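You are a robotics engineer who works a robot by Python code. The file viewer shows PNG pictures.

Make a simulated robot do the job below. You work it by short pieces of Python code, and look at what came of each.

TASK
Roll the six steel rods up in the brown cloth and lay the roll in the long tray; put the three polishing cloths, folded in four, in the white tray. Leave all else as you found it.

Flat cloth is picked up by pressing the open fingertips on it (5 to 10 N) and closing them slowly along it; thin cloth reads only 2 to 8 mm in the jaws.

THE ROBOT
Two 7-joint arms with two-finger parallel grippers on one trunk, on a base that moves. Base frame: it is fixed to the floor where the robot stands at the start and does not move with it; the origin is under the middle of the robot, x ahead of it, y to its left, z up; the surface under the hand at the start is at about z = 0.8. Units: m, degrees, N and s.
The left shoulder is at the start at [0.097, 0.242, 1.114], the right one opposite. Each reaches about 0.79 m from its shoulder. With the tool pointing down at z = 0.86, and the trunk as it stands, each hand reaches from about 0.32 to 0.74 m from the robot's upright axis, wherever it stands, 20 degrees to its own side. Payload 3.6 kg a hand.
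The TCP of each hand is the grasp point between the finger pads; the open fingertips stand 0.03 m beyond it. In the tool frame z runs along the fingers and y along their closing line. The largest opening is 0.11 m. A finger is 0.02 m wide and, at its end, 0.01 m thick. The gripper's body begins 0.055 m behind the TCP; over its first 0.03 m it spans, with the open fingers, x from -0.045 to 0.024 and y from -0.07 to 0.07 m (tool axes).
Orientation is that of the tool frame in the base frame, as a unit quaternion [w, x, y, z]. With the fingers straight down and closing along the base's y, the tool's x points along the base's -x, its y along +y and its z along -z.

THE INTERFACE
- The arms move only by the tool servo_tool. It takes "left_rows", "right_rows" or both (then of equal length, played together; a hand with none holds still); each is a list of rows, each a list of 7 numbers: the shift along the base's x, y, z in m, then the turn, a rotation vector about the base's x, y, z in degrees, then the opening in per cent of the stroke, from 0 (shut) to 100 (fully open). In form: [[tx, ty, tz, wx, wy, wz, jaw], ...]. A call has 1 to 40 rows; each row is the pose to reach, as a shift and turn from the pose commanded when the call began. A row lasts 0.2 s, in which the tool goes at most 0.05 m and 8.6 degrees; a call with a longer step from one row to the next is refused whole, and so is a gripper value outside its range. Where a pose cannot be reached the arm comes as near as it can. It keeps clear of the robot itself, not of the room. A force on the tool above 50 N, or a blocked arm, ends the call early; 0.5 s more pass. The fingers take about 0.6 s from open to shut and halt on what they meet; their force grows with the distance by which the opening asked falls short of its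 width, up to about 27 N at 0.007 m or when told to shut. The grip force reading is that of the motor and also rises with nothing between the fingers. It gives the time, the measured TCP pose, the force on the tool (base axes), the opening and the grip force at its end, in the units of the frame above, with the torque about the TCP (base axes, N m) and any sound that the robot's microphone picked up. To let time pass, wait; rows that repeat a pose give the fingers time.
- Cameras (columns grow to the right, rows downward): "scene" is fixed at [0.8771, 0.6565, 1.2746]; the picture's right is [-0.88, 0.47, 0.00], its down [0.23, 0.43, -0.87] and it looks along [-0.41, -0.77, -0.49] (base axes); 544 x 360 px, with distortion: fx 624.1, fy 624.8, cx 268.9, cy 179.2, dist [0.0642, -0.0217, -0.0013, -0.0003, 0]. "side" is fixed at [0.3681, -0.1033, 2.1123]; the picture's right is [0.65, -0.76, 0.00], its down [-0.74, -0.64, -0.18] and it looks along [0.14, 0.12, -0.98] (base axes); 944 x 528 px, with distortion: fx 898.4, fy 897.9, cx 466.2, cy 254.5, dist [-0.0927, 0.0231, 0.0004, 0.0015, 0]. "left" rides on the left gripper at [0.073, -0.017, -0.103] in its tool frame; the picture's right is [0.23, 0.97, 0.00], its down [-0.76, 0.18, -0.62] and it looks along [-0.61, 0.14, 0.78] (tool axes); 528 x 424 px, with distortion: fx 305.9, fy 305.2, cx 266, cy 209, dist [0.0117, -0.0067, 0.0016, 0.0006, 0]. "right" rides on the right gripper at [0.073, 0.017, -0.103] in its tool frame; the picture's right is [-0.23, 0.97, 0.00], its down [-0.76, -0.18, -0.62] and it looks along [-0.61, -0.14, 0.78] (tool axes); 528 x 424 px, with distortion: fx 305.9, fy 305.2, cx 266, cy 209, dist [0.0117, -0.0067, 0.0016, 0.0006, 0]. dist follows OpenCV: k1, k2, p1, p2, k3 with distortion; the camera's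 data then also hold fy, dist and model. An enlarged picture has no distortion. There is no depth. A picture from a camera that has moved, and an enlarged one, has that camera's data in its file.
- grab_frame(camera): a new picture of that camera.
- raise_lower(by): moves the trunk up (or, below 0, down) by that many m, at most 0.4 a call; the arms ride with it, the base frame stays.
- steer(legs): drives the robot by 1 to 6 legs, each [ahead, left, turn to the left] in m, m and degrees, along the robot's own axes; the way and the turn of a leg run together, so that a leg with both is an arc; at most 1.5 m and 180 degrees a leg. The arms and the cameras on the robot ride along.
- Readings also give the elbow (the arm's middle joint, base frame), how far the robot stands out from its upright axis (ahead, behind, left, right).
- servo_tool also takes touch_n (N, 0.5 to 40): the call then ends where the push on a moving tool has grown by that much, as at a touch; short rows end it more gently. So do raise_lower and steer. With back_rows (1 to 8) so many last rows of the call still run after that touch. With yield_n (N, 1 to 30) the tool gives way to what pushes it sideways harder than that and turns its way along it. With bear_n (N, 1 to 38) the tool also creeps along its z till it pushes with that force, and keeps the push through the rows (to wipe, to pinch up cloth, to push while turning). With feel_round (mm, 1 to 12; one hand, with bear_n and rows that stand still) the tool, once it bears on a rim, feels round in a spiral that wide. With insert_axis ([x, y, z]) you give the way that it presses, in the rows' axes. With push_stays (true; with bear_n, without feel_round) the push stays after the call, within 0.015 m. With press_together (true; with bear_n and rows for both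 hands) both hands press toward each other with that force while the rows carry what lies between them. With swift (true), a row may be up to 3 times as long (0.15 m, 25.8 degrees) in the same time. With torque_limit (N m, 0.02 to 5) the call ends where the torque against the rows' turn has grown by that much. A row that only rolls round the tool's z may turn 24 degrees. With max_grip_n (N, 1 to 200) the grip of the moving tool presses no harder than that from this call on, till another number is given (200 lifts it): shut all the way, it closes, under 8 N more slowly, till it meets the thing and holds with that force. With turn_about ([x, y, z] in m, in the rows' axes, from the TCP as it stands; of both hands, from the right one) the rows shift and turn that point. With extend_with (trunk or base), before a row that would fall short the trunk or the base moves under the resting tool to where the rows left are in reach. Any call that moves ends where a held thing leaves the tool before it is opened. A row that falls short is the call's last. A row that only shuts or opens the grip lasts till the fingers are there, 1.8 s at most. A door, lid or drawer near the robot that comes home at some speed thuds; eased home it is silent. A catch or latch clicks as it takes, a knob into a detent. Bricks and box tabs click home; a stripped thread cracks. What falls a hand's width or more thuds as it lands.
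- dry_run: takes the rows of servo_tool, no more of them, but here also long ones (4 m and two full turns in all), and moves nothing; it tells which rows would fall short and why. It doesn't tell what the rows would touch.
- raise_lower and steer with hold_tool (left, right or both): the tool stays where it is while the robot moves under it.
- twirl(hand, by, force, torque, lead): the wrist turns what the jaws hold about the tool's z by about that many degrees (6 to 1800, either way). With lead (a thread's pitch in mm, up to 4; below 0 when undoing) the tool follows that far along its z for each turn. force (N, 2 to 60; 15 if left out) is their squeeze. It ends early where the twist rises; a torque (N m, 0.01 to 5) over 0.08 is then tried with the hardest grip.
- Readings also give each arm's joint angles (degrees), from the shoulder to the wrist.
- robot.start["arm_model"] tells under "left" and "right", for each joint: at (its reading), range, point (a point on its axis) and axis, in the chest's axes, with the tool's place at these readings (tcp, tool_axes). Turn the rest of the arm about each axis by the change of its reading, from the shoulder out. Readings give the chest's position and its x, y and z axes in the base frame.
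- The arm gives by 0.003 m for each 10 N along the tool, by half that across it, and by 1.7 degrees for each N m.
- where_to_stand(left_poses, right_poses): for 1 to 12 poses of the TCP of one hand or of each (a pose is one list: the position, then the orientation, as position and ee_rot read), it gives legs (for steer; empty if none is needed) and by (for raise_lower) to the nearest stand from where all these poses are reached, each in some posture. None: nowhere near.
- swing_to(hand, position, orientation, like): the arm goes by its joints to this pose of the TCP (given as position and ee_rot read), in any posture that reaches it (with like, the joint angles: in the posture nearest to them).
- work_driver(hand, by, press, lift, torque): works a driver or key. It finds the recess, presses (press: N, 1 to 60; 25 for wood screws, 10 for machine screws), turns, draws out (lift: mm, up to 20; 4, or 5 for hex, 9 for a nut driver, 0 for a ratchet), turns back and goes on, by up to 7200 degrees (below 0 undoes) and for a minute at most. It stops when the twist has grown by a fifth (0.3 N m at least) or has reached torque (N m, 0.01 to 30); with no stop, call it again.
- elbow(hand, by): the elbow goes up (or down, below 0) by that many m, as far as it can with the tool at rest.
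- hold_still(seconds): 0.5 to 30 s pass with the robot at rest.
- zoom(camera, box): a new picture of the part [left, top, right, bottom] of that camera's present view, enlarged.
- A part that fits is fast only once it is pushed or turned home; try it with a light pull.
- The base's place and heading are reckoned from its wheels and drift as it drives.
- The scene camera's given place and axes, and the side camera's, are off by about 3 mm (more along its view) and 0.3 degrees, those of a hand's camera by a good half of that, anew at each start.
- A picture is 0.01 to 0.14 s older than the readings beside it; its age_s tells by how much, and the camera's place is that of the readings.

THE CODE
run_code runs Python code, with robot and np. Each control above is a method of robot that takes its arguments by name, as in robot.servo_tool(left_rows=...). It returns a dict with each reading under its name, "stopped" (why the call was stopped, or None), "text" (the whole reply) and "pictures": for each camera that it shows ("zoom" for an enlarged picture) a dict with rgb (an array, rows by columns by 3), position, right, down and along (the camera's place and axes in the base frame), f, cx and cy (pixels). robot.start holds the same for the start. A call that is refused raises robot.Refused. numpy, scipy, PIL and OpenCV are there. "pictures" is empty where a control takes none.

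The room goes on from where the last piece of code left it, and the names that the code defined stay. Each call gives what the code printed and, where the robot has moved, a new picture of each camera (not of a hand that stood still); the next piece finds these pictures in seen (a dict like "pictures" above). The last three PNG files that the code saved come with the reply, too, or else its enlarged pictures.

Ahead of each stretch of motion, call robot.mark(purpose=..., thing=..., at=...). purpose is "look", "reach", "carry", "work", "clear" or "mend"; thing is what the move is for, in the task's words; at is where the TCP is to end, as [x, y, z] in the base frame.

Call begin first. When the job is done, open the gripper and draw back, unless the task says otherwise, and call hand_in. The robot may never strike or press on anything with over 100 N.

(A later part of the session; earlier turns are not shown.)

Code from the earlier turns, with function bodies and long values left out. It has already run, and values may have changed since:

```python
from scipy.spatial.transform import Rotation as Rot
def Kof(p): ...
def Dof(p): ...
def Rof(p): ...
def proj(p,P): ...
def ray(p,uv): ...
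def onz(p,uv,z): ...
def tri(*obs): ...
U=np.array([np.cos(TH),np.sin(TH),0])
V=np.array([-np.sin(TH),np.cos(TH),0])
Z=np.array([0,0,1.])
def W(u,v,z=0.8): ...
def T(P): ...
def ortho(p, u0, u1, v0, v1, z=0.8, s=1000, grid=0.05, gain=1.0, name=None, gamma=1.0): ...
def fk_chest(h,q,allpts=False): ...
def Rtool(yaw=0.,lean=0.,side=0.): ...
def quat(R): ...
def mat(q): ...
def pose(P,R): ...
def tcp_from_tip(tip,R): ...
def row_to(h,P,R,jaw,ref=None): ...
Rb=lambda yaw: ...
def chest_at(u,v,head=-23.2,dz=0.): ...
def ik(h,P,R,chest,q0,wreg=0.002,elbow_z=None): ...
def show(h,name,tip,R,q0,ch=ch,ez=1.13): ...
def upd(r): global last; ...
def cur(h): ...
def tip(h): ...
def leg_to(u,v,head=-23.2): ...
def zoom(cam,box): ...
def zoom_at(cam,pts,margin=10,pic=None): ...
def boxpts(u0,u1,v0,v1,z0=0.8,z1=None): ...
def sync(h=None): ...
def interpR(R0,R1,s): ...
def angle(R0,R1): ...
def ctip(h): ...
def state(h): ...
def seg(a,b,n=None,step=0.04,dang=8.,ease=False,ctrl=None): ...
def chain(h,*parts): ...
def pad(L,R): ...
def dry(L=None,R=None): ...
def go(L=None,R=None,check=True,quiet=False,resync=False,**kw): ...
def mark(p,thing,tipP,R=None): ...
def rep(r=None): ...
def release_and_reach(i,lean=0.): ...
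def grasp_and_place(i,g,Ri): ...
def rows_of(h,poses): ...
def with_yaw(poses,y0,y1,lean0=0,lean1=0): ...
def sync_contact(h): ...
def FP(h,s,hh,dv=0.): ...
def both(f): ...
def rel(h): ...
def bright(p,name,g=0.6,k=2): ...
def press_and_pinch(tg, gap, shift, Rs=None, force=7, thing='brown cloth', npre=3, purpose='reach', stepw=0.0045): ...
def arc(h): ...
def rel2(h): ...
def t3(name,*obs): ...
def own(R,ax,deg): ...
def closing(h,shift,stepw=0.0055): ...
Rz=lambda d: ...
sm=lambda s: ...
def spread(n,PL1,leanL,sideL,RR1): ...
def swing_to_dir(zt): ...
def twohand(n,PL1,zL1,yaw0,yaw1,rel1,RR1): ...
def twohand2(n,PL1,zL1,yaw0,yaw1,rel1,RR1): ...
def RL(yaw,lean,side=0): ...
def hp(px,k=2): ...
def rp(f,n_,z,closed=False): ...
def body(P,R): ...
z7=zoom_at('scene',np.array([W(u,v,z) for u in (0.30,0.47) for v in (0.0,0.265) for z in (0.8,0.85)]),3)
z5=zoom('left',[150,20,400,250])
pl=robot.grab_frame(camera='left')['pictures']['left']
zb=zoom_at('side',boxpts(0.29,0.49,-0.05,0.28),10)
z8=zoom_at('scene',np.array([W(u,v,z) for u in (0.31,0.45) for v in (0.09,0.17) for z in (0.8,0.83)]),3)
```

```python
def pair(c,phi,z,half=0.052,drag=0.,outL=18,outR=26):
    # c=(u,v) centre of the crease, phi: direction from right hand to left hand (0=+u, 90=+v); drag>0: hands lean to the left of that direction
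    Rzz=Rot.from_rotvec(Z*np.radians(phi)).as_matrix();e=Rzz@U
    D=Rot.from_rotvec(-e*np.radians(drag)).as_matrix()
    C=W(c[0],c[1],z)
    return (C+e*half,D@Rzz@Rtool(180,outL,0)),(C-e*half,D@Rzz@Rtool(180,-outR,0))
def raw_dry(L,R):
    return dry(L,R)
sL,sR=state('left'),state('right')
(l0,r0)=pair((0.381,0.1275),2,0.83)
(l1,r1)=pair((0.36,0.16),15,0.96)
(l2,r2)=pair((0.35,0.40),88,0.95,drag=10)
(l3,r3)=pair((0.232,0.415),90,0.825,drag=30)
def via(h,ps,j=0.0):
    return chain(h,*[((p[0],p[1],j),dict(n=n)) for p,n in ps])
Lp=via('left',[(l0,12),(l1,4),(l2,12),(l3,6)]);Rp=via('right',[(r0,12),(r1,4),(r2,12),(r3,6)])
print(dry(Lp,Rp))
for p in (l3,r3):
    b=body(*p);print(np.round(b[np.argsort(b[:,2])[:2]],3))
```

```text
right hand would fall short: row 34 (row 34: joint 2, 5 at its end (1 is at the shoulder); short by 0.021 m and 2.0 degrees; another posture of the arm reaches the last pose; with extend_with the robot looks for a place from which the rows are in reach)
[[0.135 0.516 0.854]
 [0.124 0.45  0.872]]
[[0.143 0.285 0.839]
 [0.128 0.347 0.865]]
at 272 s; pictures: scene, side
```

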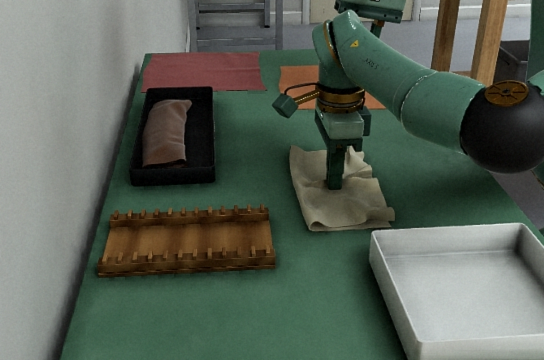

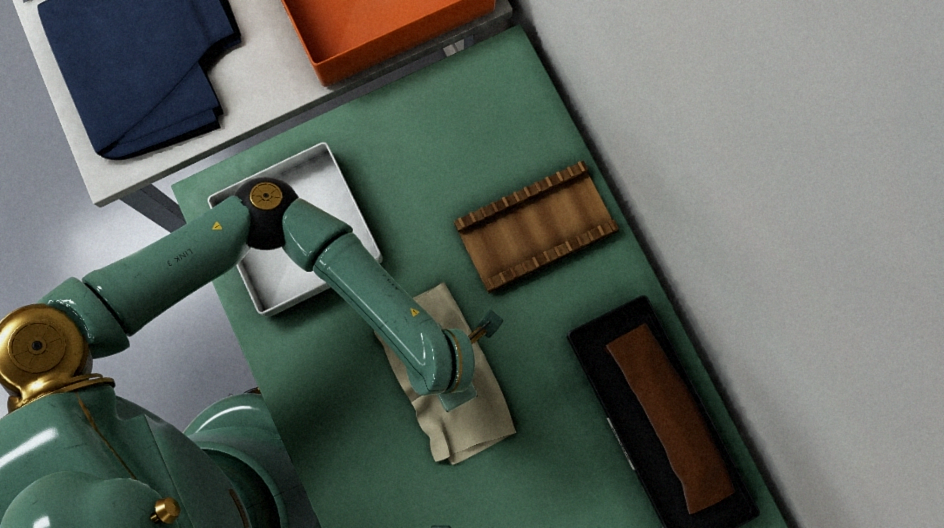

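```python
for uf,drag,outR in ((0.232,22,26),(0.232,18,26),(0.24,25,20),(0.232,22,20),(0.232,25,14)):
    (l0,r0)=pair((0.381,0.1275),2,0.83,outR=outR)
    (l1,r1)=pair((0.36,0.16),15,0.96,outR=outR)
    (l2,r2)=pair((0.35,0.40),88,0.95,drag=10,outR=outR)
    (l3,r3)=pair((uf,0.415),90,0.825,drag=drag,outR=outR)
    Lp=via('left',[(l0,12),(l1,4),(l2,12),(l3,6)]);Rp=via('right',[(r0,12),(r1,4),(r2,12),(r3,6)])
    print(uf,drag,outR,dry(Lp,Rp)[:260])
print(robot.start['arm_model']['right']['range'],robot.start['arm_model']['left']['range'])
```

```text
0.232 22 26 every row is in reach
0.232 18 26 every row is in reach
0.24 25 20 right hand would fall short: row 31, 32, 33, 34 (row 31: joint 2 at its end (1 is at the shoulder); short by 0.01 m and 1.0 degrees; no clear posture reaches the last pose from here; it does with the base 0.0 m ahead and 0.1 to the left; it does with the tool 
0.232 22 20 right hand would fall short: row 31, 32, 33, 34 (row 31: joint 2 at its end (1 is at the shoulder); short by 0.011 m and 1.0 degrees; no clear posture reaches the last pose from here; it does with the base 0.0 m ahead and 0.1 to the left; with extend_with the 
0.232 25 14 right hand would fall short: row 27, 28, 29, 30, 31, 32, 33, 34 (row 27: joint 2 at its end (1 is at the shoulder); short by 0.008 m and 3.0 degrees; no clear posture reaches the last pose from here; it does with the base 0.0 m ahead and 0.1 to the left; it do
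[[-66.0, 170.0], [-23.0, 147.0], [-147.0, 147.0], [2.0, 144.0], [-164.0, 164.0], [-164.0, 164.0], [-172.0, 172.0]] [[-66.0, 170.0], [-23.0, 147.0], [-147.0, 147.0], [2.0, 144.0], [-164.0, 164.0], [-164.0, 164.0], [-172.0, 172.0]]
at 272 s; pictures: scene, side
```

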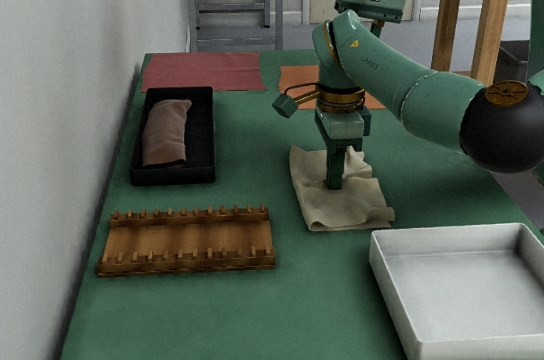

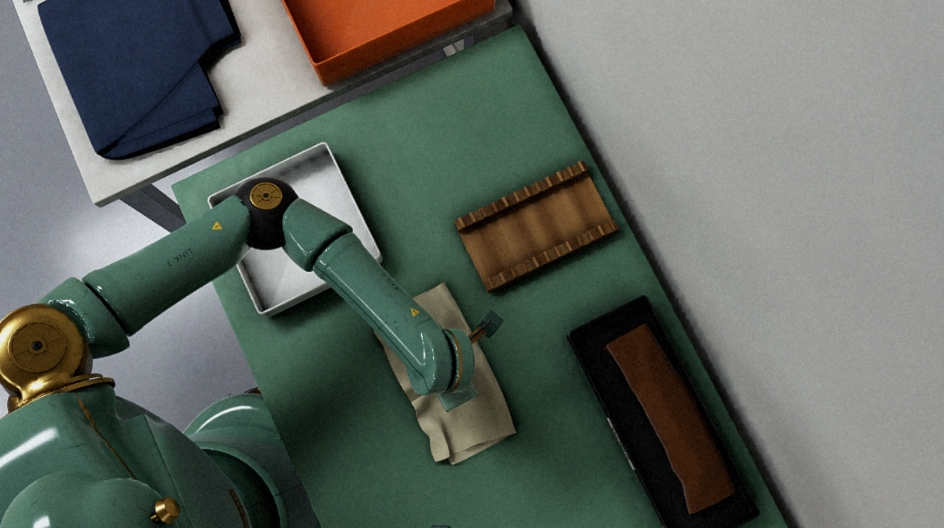

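```python
P0,R0,_=state('left')
RLe=Rtool(182,18,0);RRe=Rtool(182,-26,0)
Lp=[(P0,R0,w) for w in (0.012,0.024,0.036)]+[(P0,R0,0.038)]
Lp+=seg((P0,R0,0.038),(W(0.4285,0.129,0.818),RLe,0.046),n=7,ease=True,ctrl=[W(0.385,0.1275,0.84),W(0.425,0.129,0.845)])
Rp=chain('right',((W(0.30,0.115,0.875),RRe,0.04),dict(n=14,ease=True,ctrl=[W(0.28,-0.02,0.915)])))
Lp=Lp+[Lp[-1]]*3
print(dry(Lp,Rp))
mark('reach','polishing cloth (cream): middle of the folded edge',Lp[-1][0],RLe)
go(Lp,Rp)
pl=robot.grab_frame(camera='left')['pictures']['left']
ortho(pl,0.28,0.5,-0.06,0.3,z=0.803,s=2600,name='a.png',grid=0.02,gamma=0.7)
z7=zoom_at('scene',np.array([W(u,v,z) for u in (0.30,0.47) for v in (0.0,0.265) for z in (0.8,0.85)]),3)
bright(z7,'c.png',0.8,2)
```

```text
every row is in reach
t 275.6 stopped: None
  left tip [0.4277 0.1297 0.8168] F [ 0.5 -0.6  0.2] w 0.046 gf 0.1 q [  87    6  -78   55  130 -126  -84] el [0.28 0.32 1.04]
  right tip [0.3003 0.1154 0.8723] F [-1.6 -0.8 -0.2] w 0.0384 gf 0.1 q [ 113    2 -107  118 -142   99   87] el [ 0.29 -0.15  1.17]
at 276 s; pictures: scene, right, left, side, a.png, c.png
```

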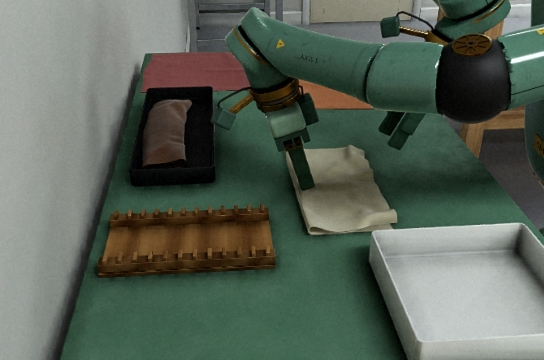

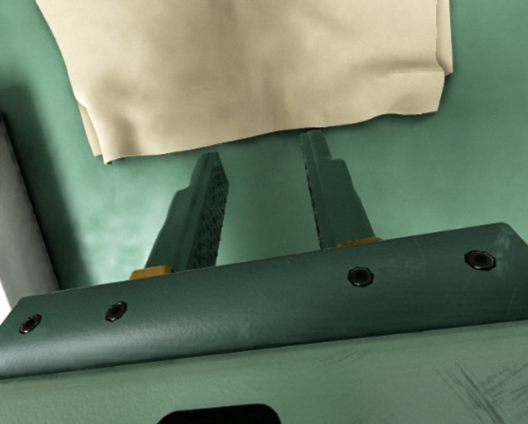

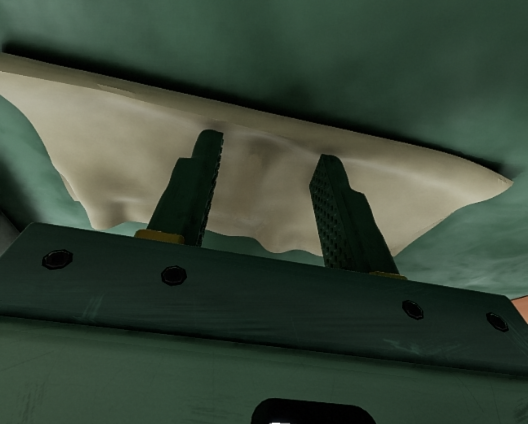

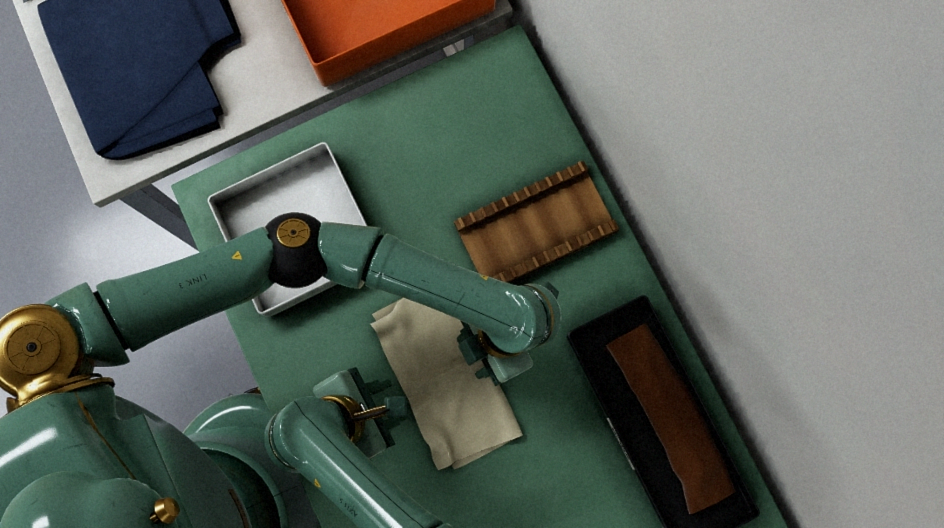

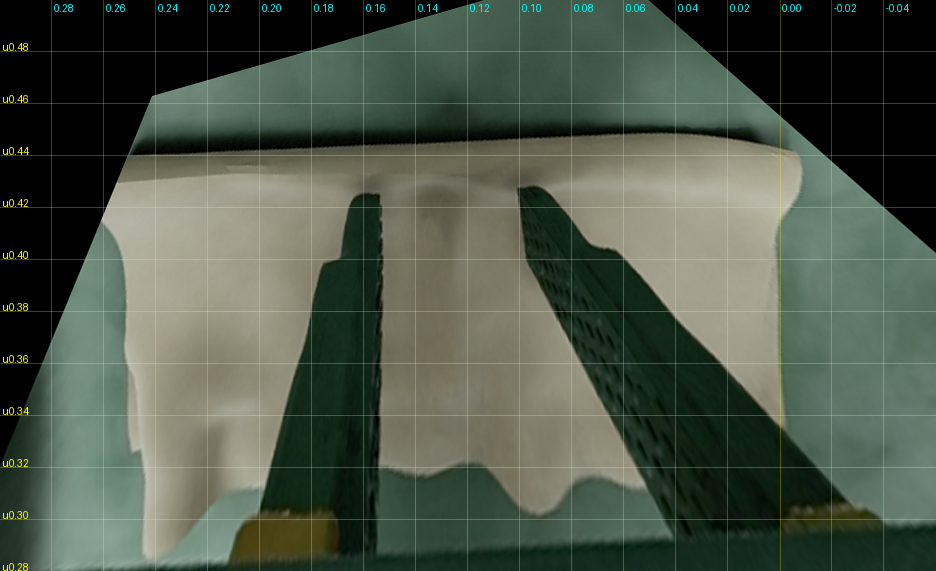

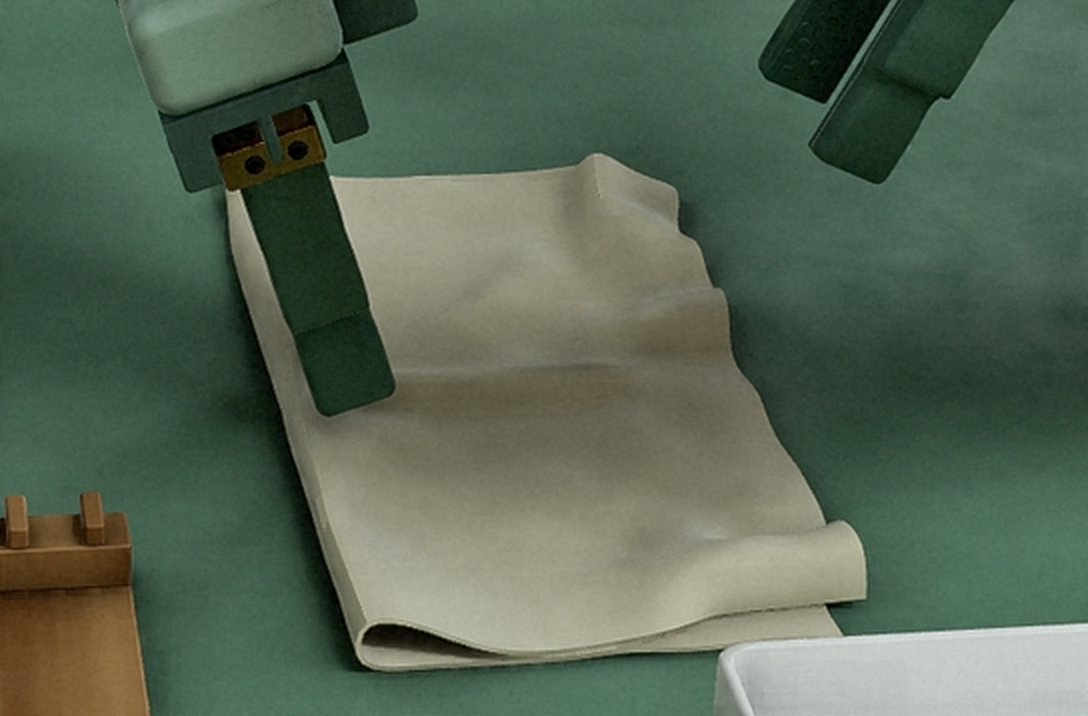

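```python
press_and_pinch({'left':W(0.4335,0.1285,0.8045)},0.046,{'left':np.zeros(3)},thing='polishing cloth (cream): middle of the folded edge',npre=2,stepw=0.0062)
z7=zoom_at('scene',np.array([W(u,v,z) for u in (0.30,0.47) for v in (0.0,0.265) for z in (0.8,0.85)]),3)
bright(z7,'c.png',0.8,2)
z5=zoom('left',[150,60,400,260]);bright(z5,'a.png',0.7,2)
pr=robot.grab_frame(camera='right')['pictures']['right'];bright(pr,'b.png',1.2,2)
```

```text
t 277.6 stopped: None
  left tip [0.432  0.1295 0.8022] F [ 0.9 -0.5  7. ] w 0.0457 gf 0.1 q [  85    4  -77   52  127 -125  -87] el [0.28 0.32 1.03]
  right tip [0.3002 0.1151 0.8718] F [-1.4 -0.9 -0.4] w 0.0384 gf 0.0 q [ 113    2 -107  118 -142   99   87] el [ 0.29 -0.15  1.16]
t 281.0 stopped: None
  left tip [0.4316 0.1296 0.8023] F [0.1 0.  7. ] w 0.003 gf 27.2 q [  85    4  -77   52  126 -125  -87] el [0.28 0.32 1.03]
  right tip [0.3002 0.1151 0.872 ] F [-1.4 -0.4 -0.3] w 0.0384 gf 0.1 q [ 113    2 -107  118 -142   99   87] el [ 0.29 -0.15  1.16]
at 281 s; pictures: scene, left, side, c.png, a.png, b.png
```

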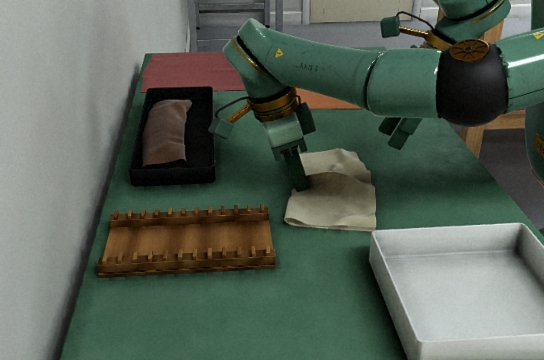

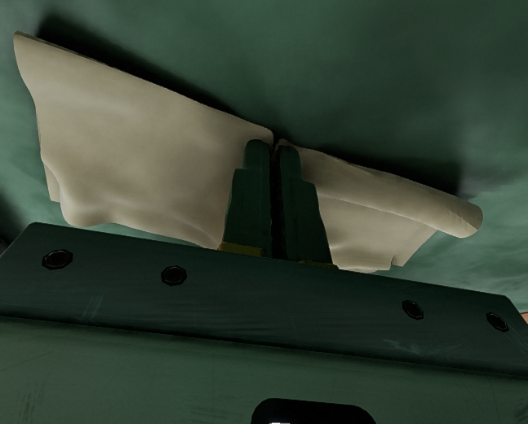

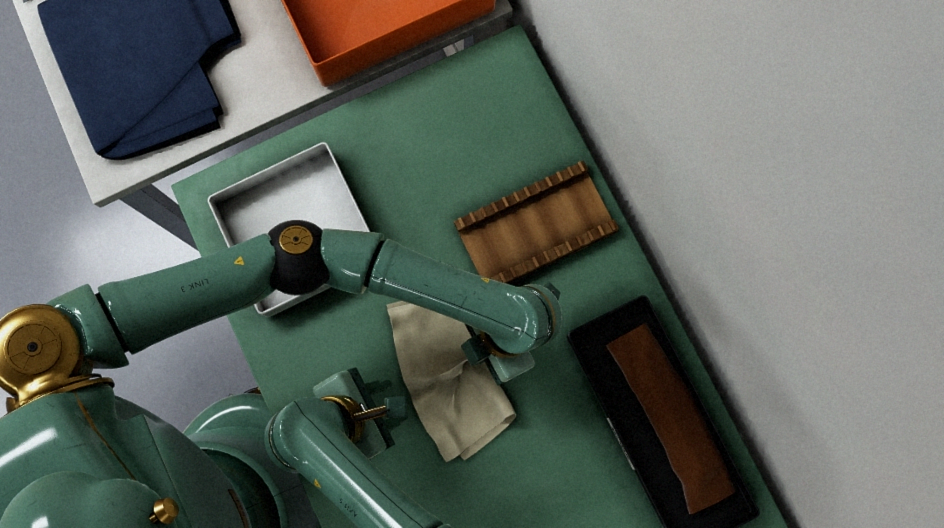

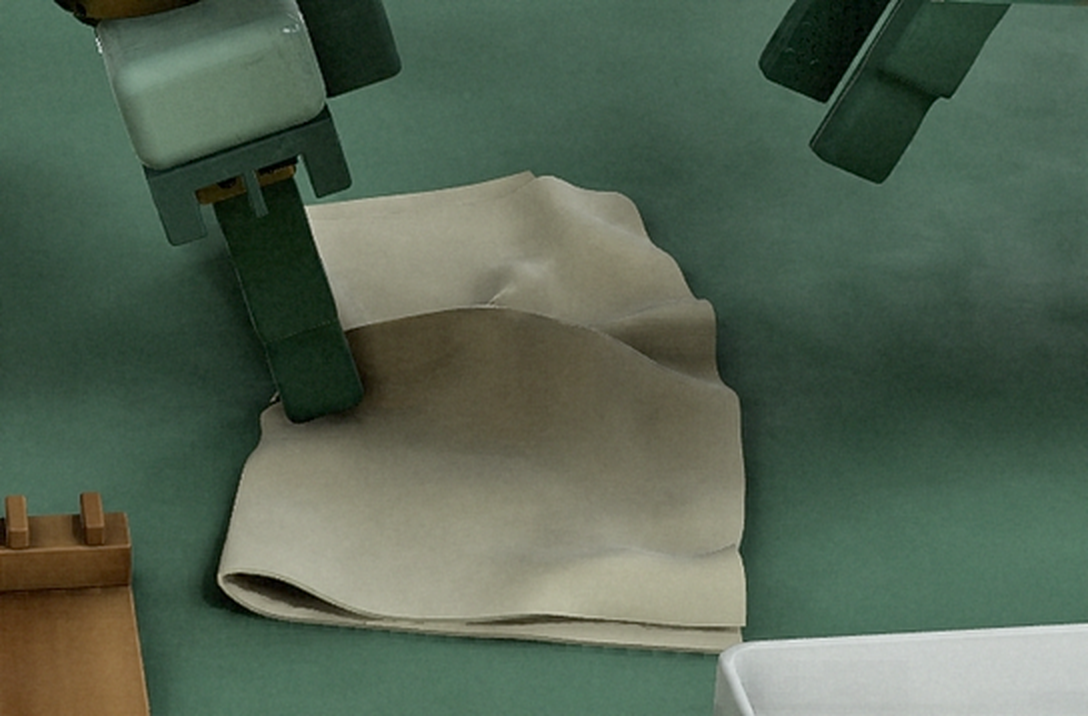

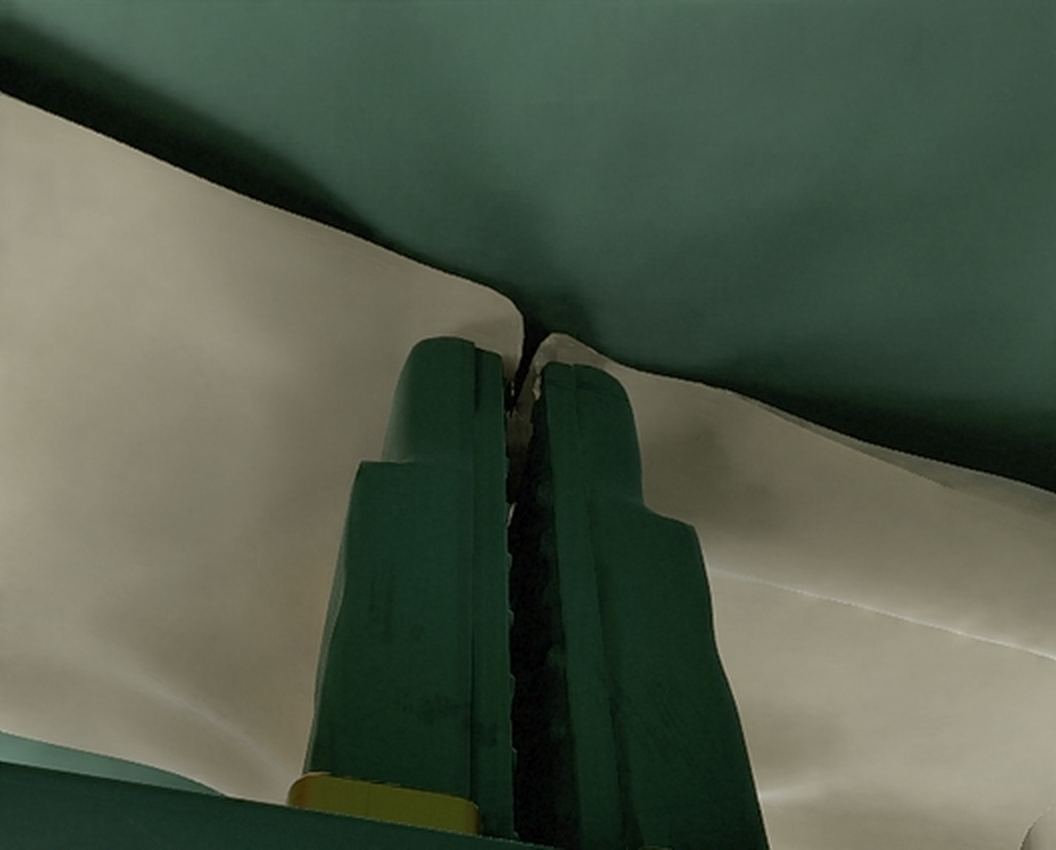

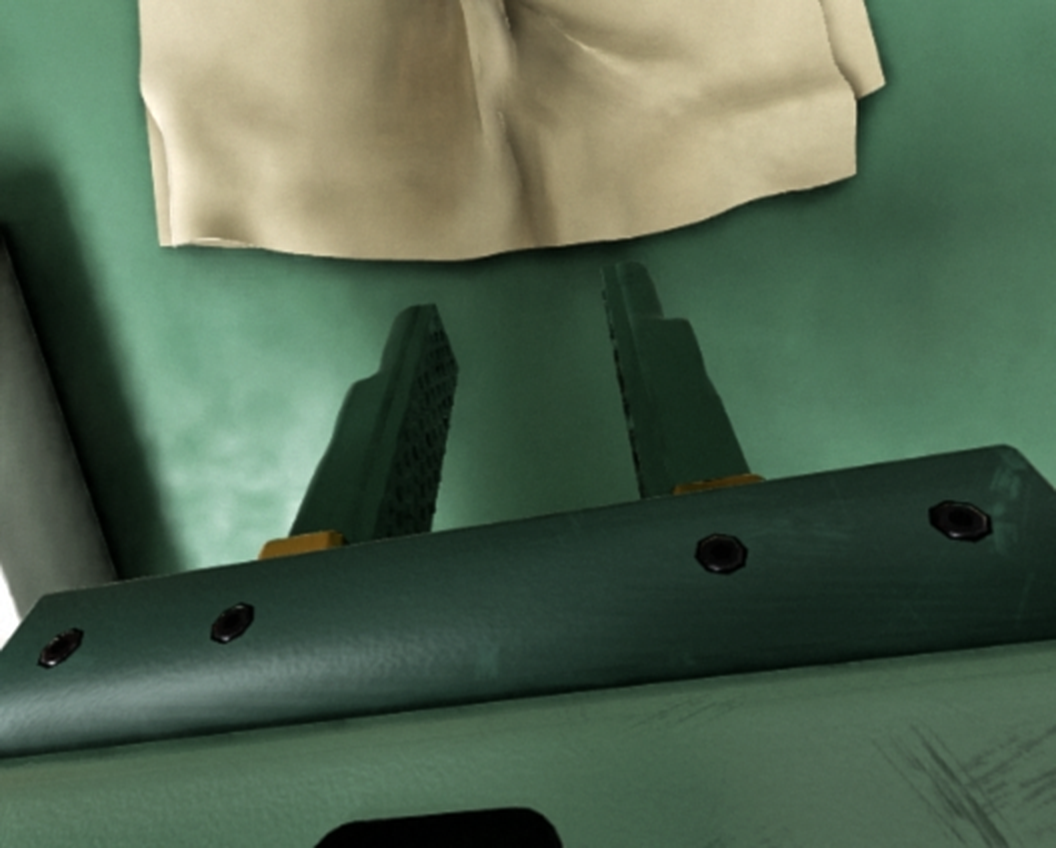

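```python
RLf=Rtool(182,24,0)
Lp=chain('left',((W(0.448,0.125,0.858),RLf,0.0),dict(n=5,ease=True,ctrl=[W(0.433,0.128,0.83)])))
mark('work','polishing cloth (cream): raise the middle',Lp[-1][0],RLf)
go(Lp,None,max_grip_n=25)
z7=zoom_at('scene',np.array([W(u,v,z) for u in (0.30,0.48) for v in (0.0,0.265) for z in (0.8,0.87)]),3)
bright(z7,'c.png',0.8,2)
zb=zoom_at('side',boxpts(0.29,0.49,-0.05,0.28),10)
ortho(zb,0.28,0.5,-0.06,0.3,s=2600,name='a.png',grid=0.02)
pr=robot.grab_frame(camera='right')['pictures']['right'];bright(pr,'b.png',1.2,2)
```

```text
t 282.6 stopped: None
  left tip [0.4478 0.1248 0.8572] F [ 0.4 -0.4 -0.1] w 0.0029 gf 26.6 q [  93   -6  -76   28  140 -139  -89] el [0.28 0.26 1.08]
  right tip [0.3005 0.1153 0.872 ] F [-1.4 -0.5 -0.2] w 0.0384 gf 0.1 q [ 113    2 -107  118 -142   99   87] el [ 0.29 -0.15  1.16]
at 283 s; pictures: scene, left, side, c.png, a.png, b.png
```

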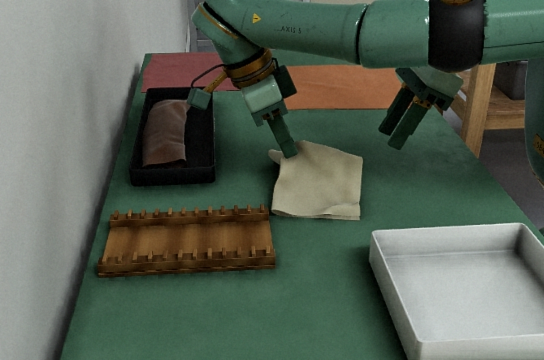

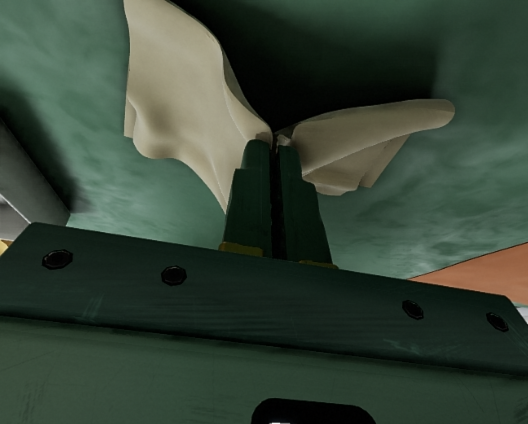

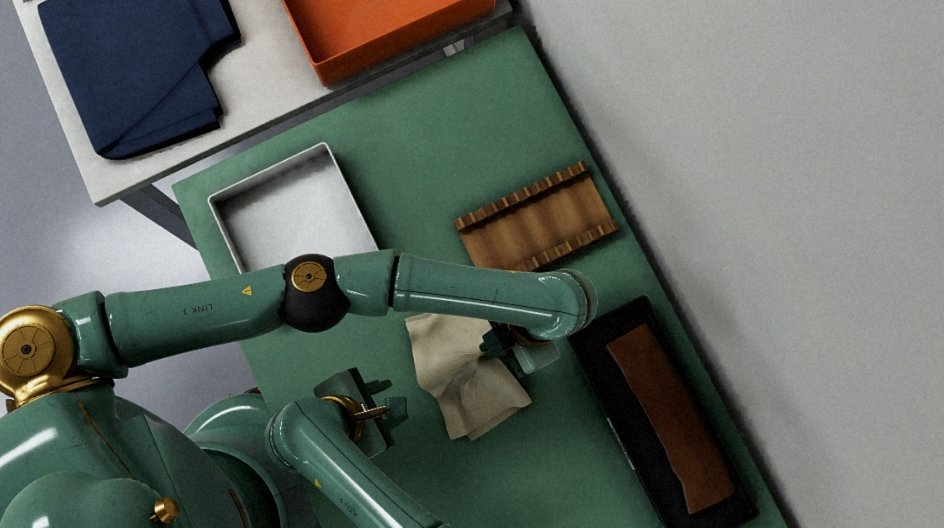

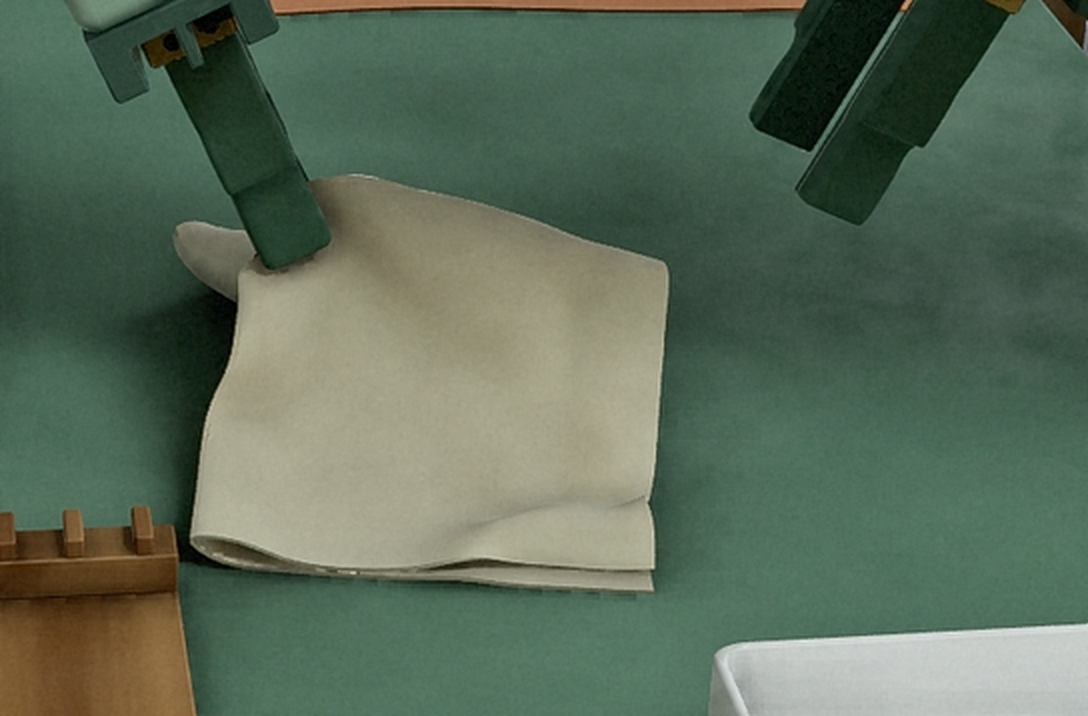

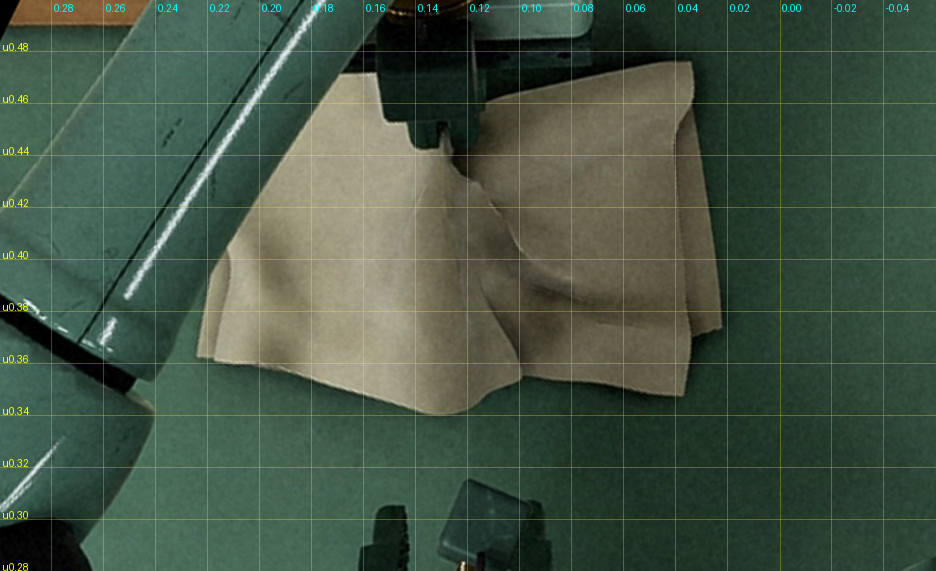

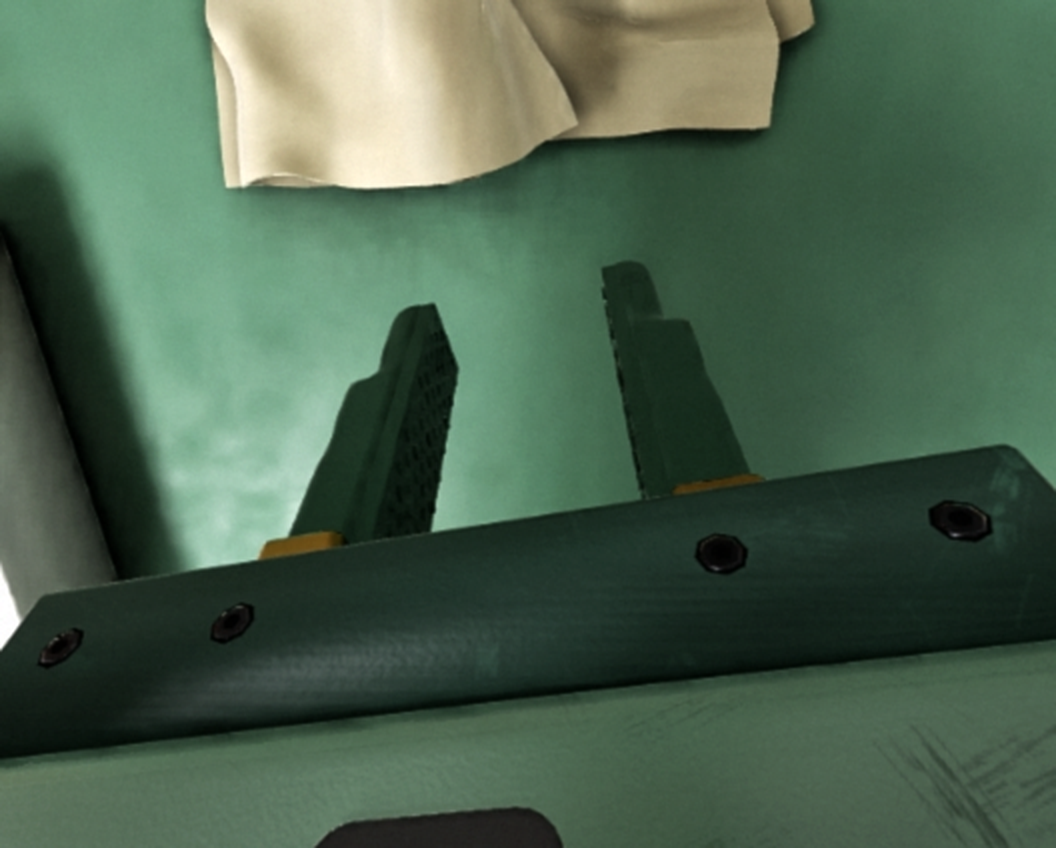

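```python
t3('ridge near tip',(z7,hp((665,266))),(pr,hp((577,124))))
t3('ridge near tip b',(z7,hp((665,266))),(pr,hp((520,160))))
t3('ridge near tip c',(z7,hp((665,266))),(pr,hp((450,183))))
t3('corner low L',(z7,hp((653,590))),(pr,hp((227,187))))
print(T(onz(pr,hp((812,20)),0.8015)),T(onz(pr,hp((770,127)),0.803)),T(onz(pr,hp((545,141)),0.803)))
for px in ((660,350),(657,400),(650,490)):
    d=onz(z7,hp(px),0.8)-np.array(z7['position'])
    print(px,[tuple(T(np.array(z7['position'])+((vv-np.array(z7['position'])@V)/(d@V))*d)) for vv in (0.15,0.165,0.18)])
```

```text
ridge near tip [0.341  0.0999 0.8364] [0.009 0.009]
ridge near tip b [0.3392 0.115  0.8418] [0.0033 0.0033]
ridge near tip c [0.3396 0.133  0.8499] [0.0008 0.0008]
corner low L [0.3604 0.2232 0.7997] [0.001 0.001]
[0.373  0.019  0.8015] [0.3441 0.0348 0.803 ] [0.354  0.1073 0.803 ]
(660, 350) [(np.float64(0.3441869828663355), np.float64(0.15000000000000002), np.float64(0.8322577769925595)), (np.float64(0.34800511811845614), np.float64(0.1650000000000001), np.float64(0.8405627101769195)), (np.float64(0.35182325337057685), np.float64(0.18000000000000005), np.float64(0.8488676433612794))]
(657, 400) [(np.float64(0.34387519717716697), np.float64(0.14999999999999997), np.float64(0.8159998017311998)), (np.float64(0.34769918617596085), np.float64(0.16500000000000006), np.float64(0.824609976855478)), (np.float64(0.35152317517475484), np.float64(0.18000000000000005), np.float64(0.8332201519797562))]
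(650, 490) [(np.float64(0.34377230943996717), np.float64(0.14999999999999997), np.float64(0.786047665534054)), (np.float64(0.34759823014624575), np.float64(0.1650000000000001), np.float64(0.795220189167943)), (np.float64(0.3514241508525243), np.float64(0.18000000000000008), np.float64(0.804392712801832))]
at 283 s; pictures: none, as the robot has not moved
```

```python
RRe=Rtool(182,-26,0)
def rq(l,r,z,u=0.374,closed=False): return (W(u,(l+r)/2,z),RRe,0.0 if closed else l-r)
Rp=chain('right',(rq(0.184,0.087,0.824),dict(n=6,ease=True,ctrl=[W(0.355,0.1355,0.875)])))
Rp+=[rq(0.182,0.098,0.824),rq(0.177,0.108,0.824),rq(0.166,0.112,0.824),rq(0.153,0.114,0.824),rq(0.142,0.117,0.824),rq(0.133,0.121,0.824),rq(0.127,0.127,0.824,closed=True),rq(0.127,0.127,0.824,closed=True)]
print(dry(None,Rp))
mark('reach','polishing cloth (cream): near end of the middle ridge',Rp[-1][0],RRe)
go(None,Rp,max_grip_n=200)
z7=zoom_at('scene',np.array([W(u,v,z) for u in (0.30,0.48) for v in (0.0,0.265) for z in (0.8,0.87)]),3)
bright(z7,'c.png',0.8,2)
zb=zoom_at('side',boxpts(0.29,0.49,-0.05,0.28),10)
ortho(zb,0.28,0.5,-0.06,0.3,s=2600,name='a.png',grid=0.02)
pr=robot.grab_frame(camera='right')['pictures']['right'];bright(pr,'b.png',1.2,2)
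```

```text
every row is in reach
t 286.0 stopped: None
  left tip [0.4478 0.1247 0.8568] F [-0.2 -0.4 -0.2] w 0.0029 gf 27.1 q [  93   -6  -76   28  140 -139  -89] el [0.28 0.26 1.07]
  right tip [0.3745 0.1269 0.8209] F [-0.9 -0.3 -0.1] w 0.0079 gf 18.6 q [ 105    2 -111  101 -144   90   79] el [ 0.29 -0.14  1.12]
at 286 s; pictures: scene, right, side, c.png, a.png, b.png
```

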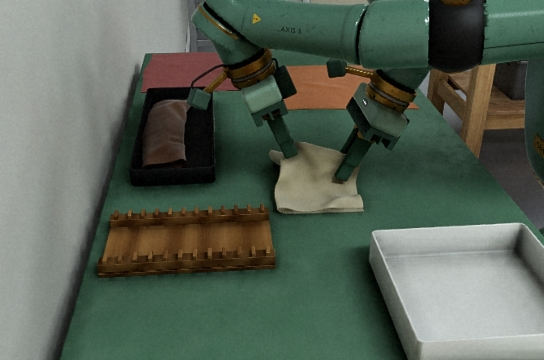

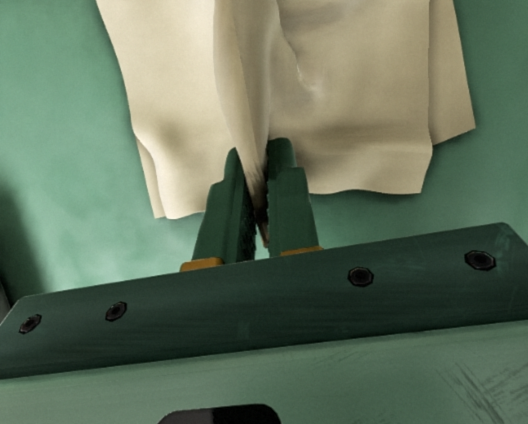

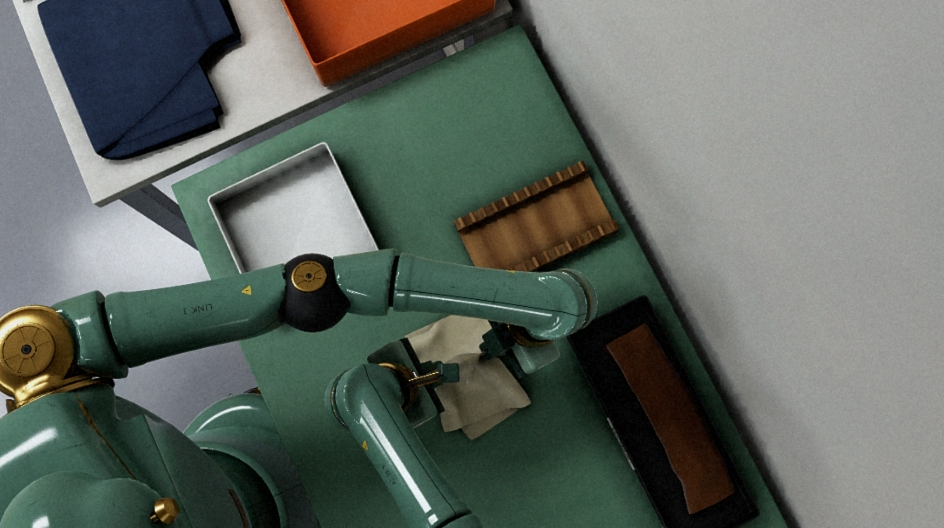

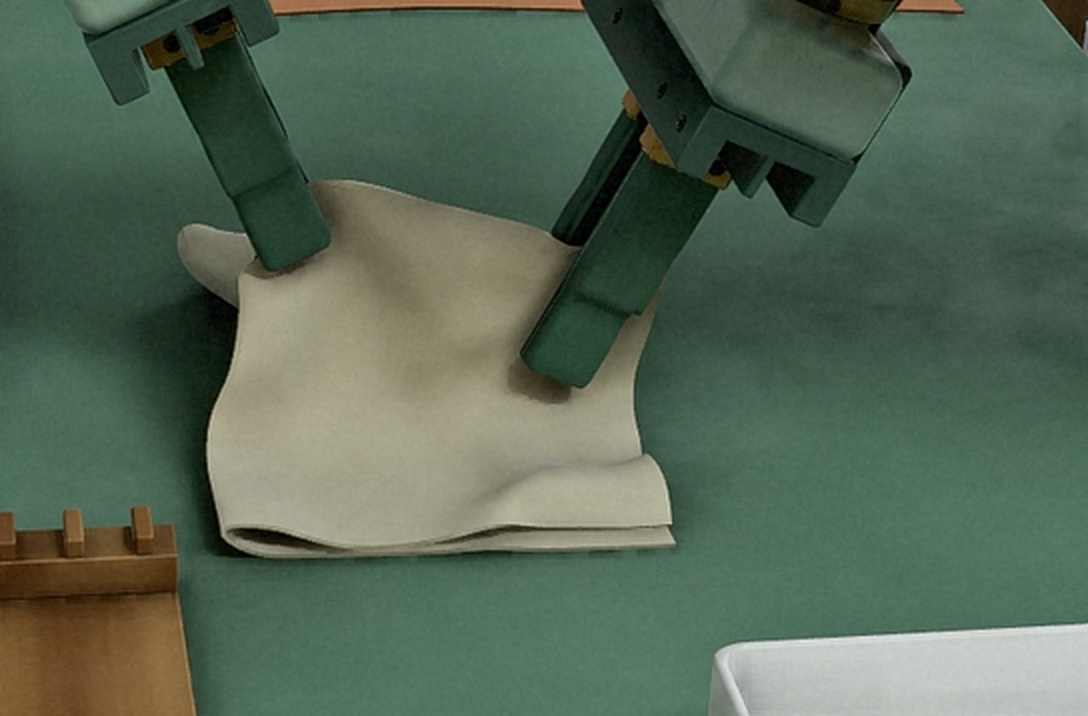

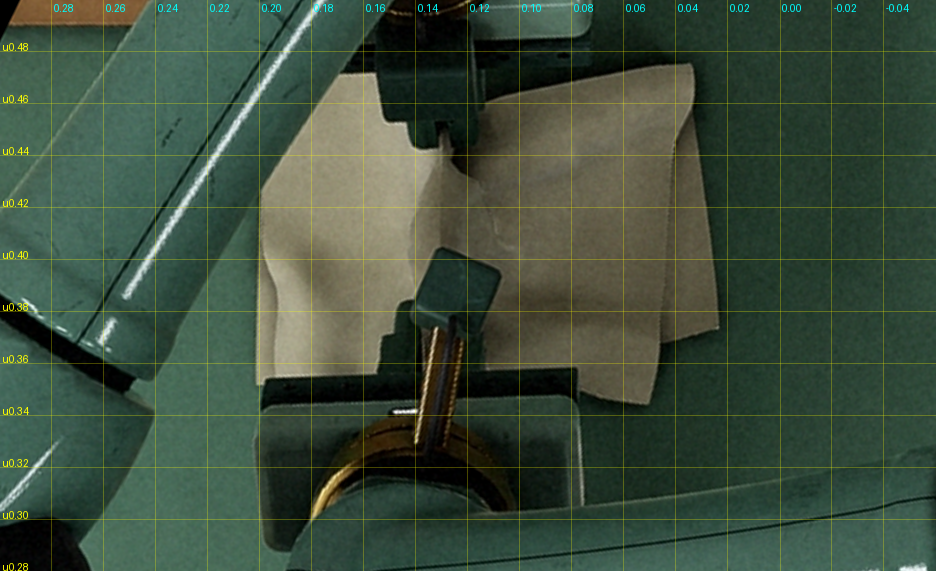

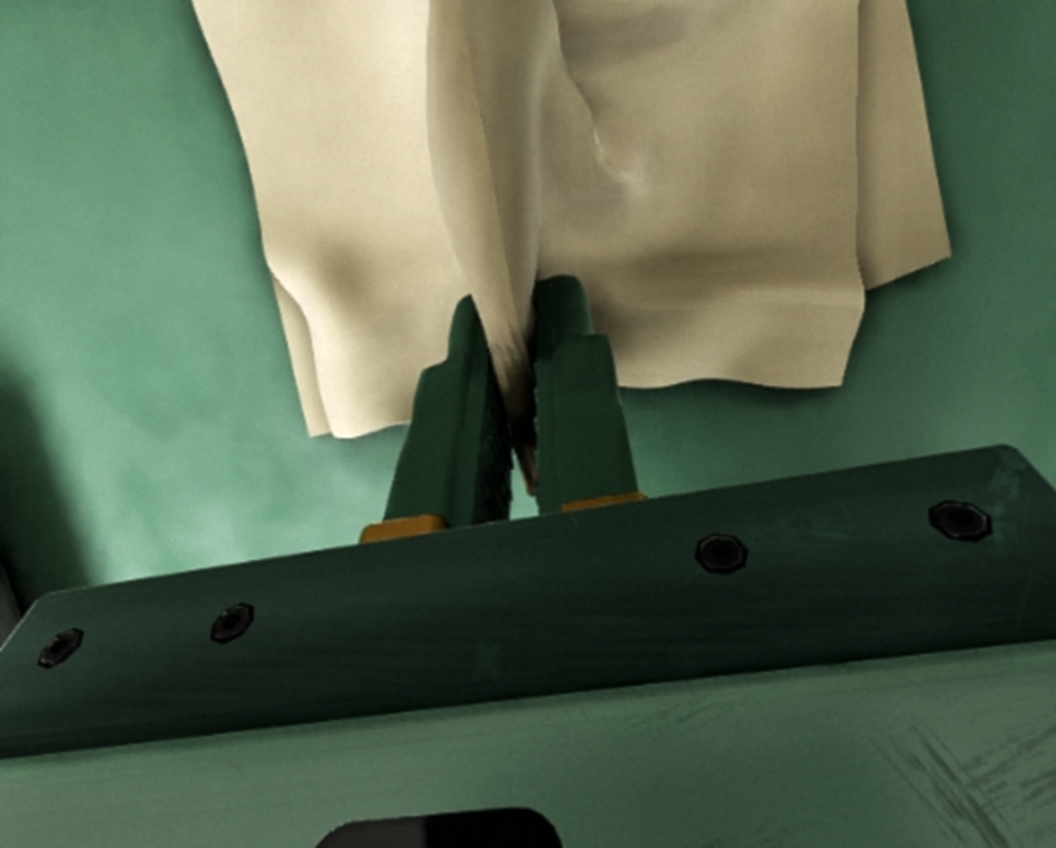

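```python
g=robot.grab_frame(camera='right');print(g['text'][:600]);print([k for k in g if 'grip' in k or 'finger' in k])
z6=zoom('right',[170,90,350,270]);bright(z6,'b.png',0.8,2)
```

```text
taken
[]
at 286 s; pictures: b.png
```

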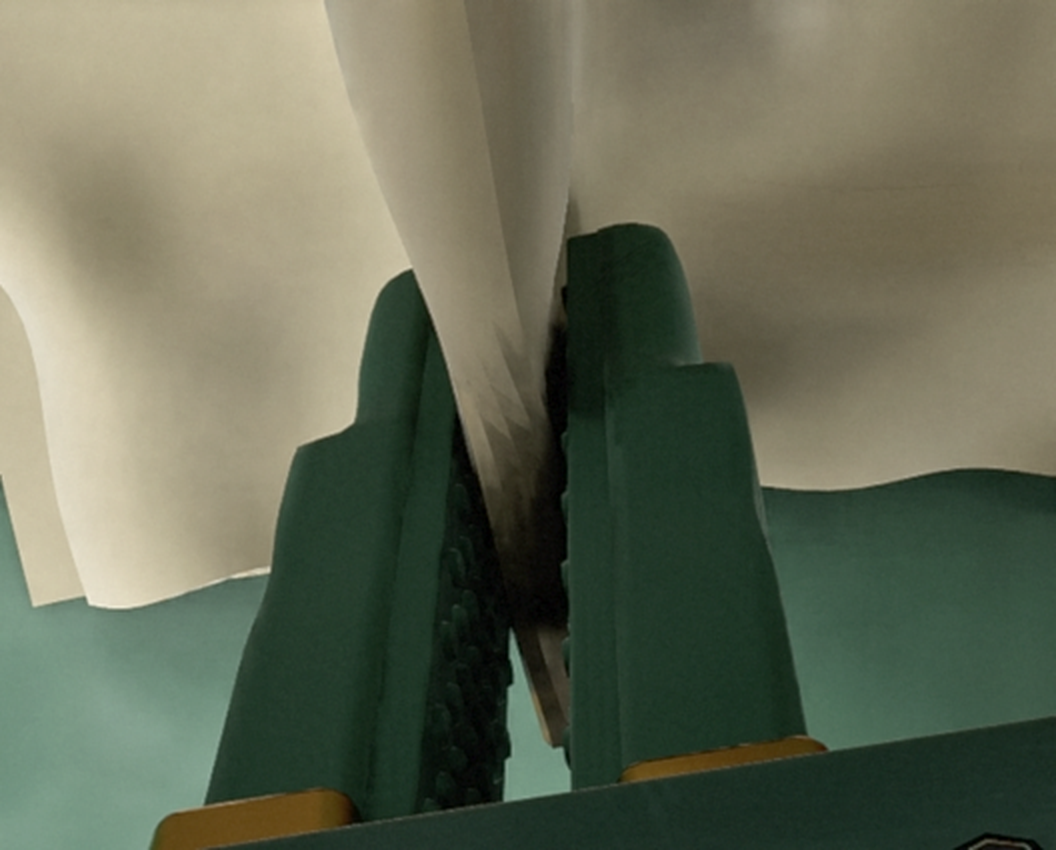

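```python
def pair(c,phi,z,half=0.0405,drag=0.,outL=20,outR=26,dz=0.011):
    # c=(u,v) centre of the crease, phi: direction from right hand to left hand (0=+u, 90=+v); drag>0: hands lean to the left of that direction
    Rzz=Rot.from_rotvec(Z*np.radians(phi)).as_matrix();e=Rzz@U
    D=Rot.from_rotvec(-e*np.radians(drag)).as_matrix()
    C=W(c[0],c[1],z)
    return (C+e*half+D@Z*dz/2,D@Rzz@Rtool(180,outL,0)),(C-e*half-D@Z*dz/2,D@Rzz@Rtool(180,-outR,0))
def pair_path(keys,j=0.0,**fixed):
    # keys: list of (u,v,phi,z,drag,n); smooth interpolation through them, first key is the start
    K=np.array([k[:5] for k in keys],float);ts=np.r_[0,np.cumsum([k[5] for k in keys[1:]])]
    from scipy.interpolate import PchipInterpolator
    f=PchipInterpolator(ts,K,axis=0);L=[];R=[]
    for t in range(1,int(ts[-1])+1):
        u,v,phi,z,dr=f(t);l,r=pair((u,v),phi,z,drag=dr,**fixed);L.append((l[0],l[1],j));R.append((r[0],r[1],j))
    return L,R
l1,r1=pair((0.405,0.128),3,0.875)
Lp=chain('left',((l1[0],l1[1],0.0),dict(n=3)));Rp=chain('right',((r1[0],r1[1],0.0),dict(n=3)))
a,b=pair_path([(0.405,0.128,3,0.875,0,0),(0.40,0.135,8,0.935,0,3),(0.395,0.17,25,0.965,0,3)])
Lp+=a;Rp+=b
print(dry(Lp,Rp))
mark('carry','polishing cloth (cream): lift by the middle, to the white tray',Lp[-1][0],Lp[-1][1])
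go(Lp,Rp,max_grip_n=27)
z7=zoom_at('scene',np.array([W(u,v,z) for u in (0.32,0.47) for v in (0.12,0.22) for z in (0.8,1.0)]),3)
bright(z7,'c.png',0.8,2)
```

```text
every row is in reach
t 288.9 stopped: None
  left tip [0.432  0.187  0.9685] F [-0.3 -0.8  0.4] w 0.0029 gf 27.3 q [ 104   20  -81   66  156 -133  -56] el [0.28 0.4  1.13]
  right tip [0.3588 0.1533 0.9568] F [-1.  -0.2 -0.7] w 0.0076 gf 17.9 q [ 118    8  -98  108 -128   88   54] el [ 0.28 -0.17  1.2 ]
at 289 s; pictures: scene, right, left, side, c.png
```

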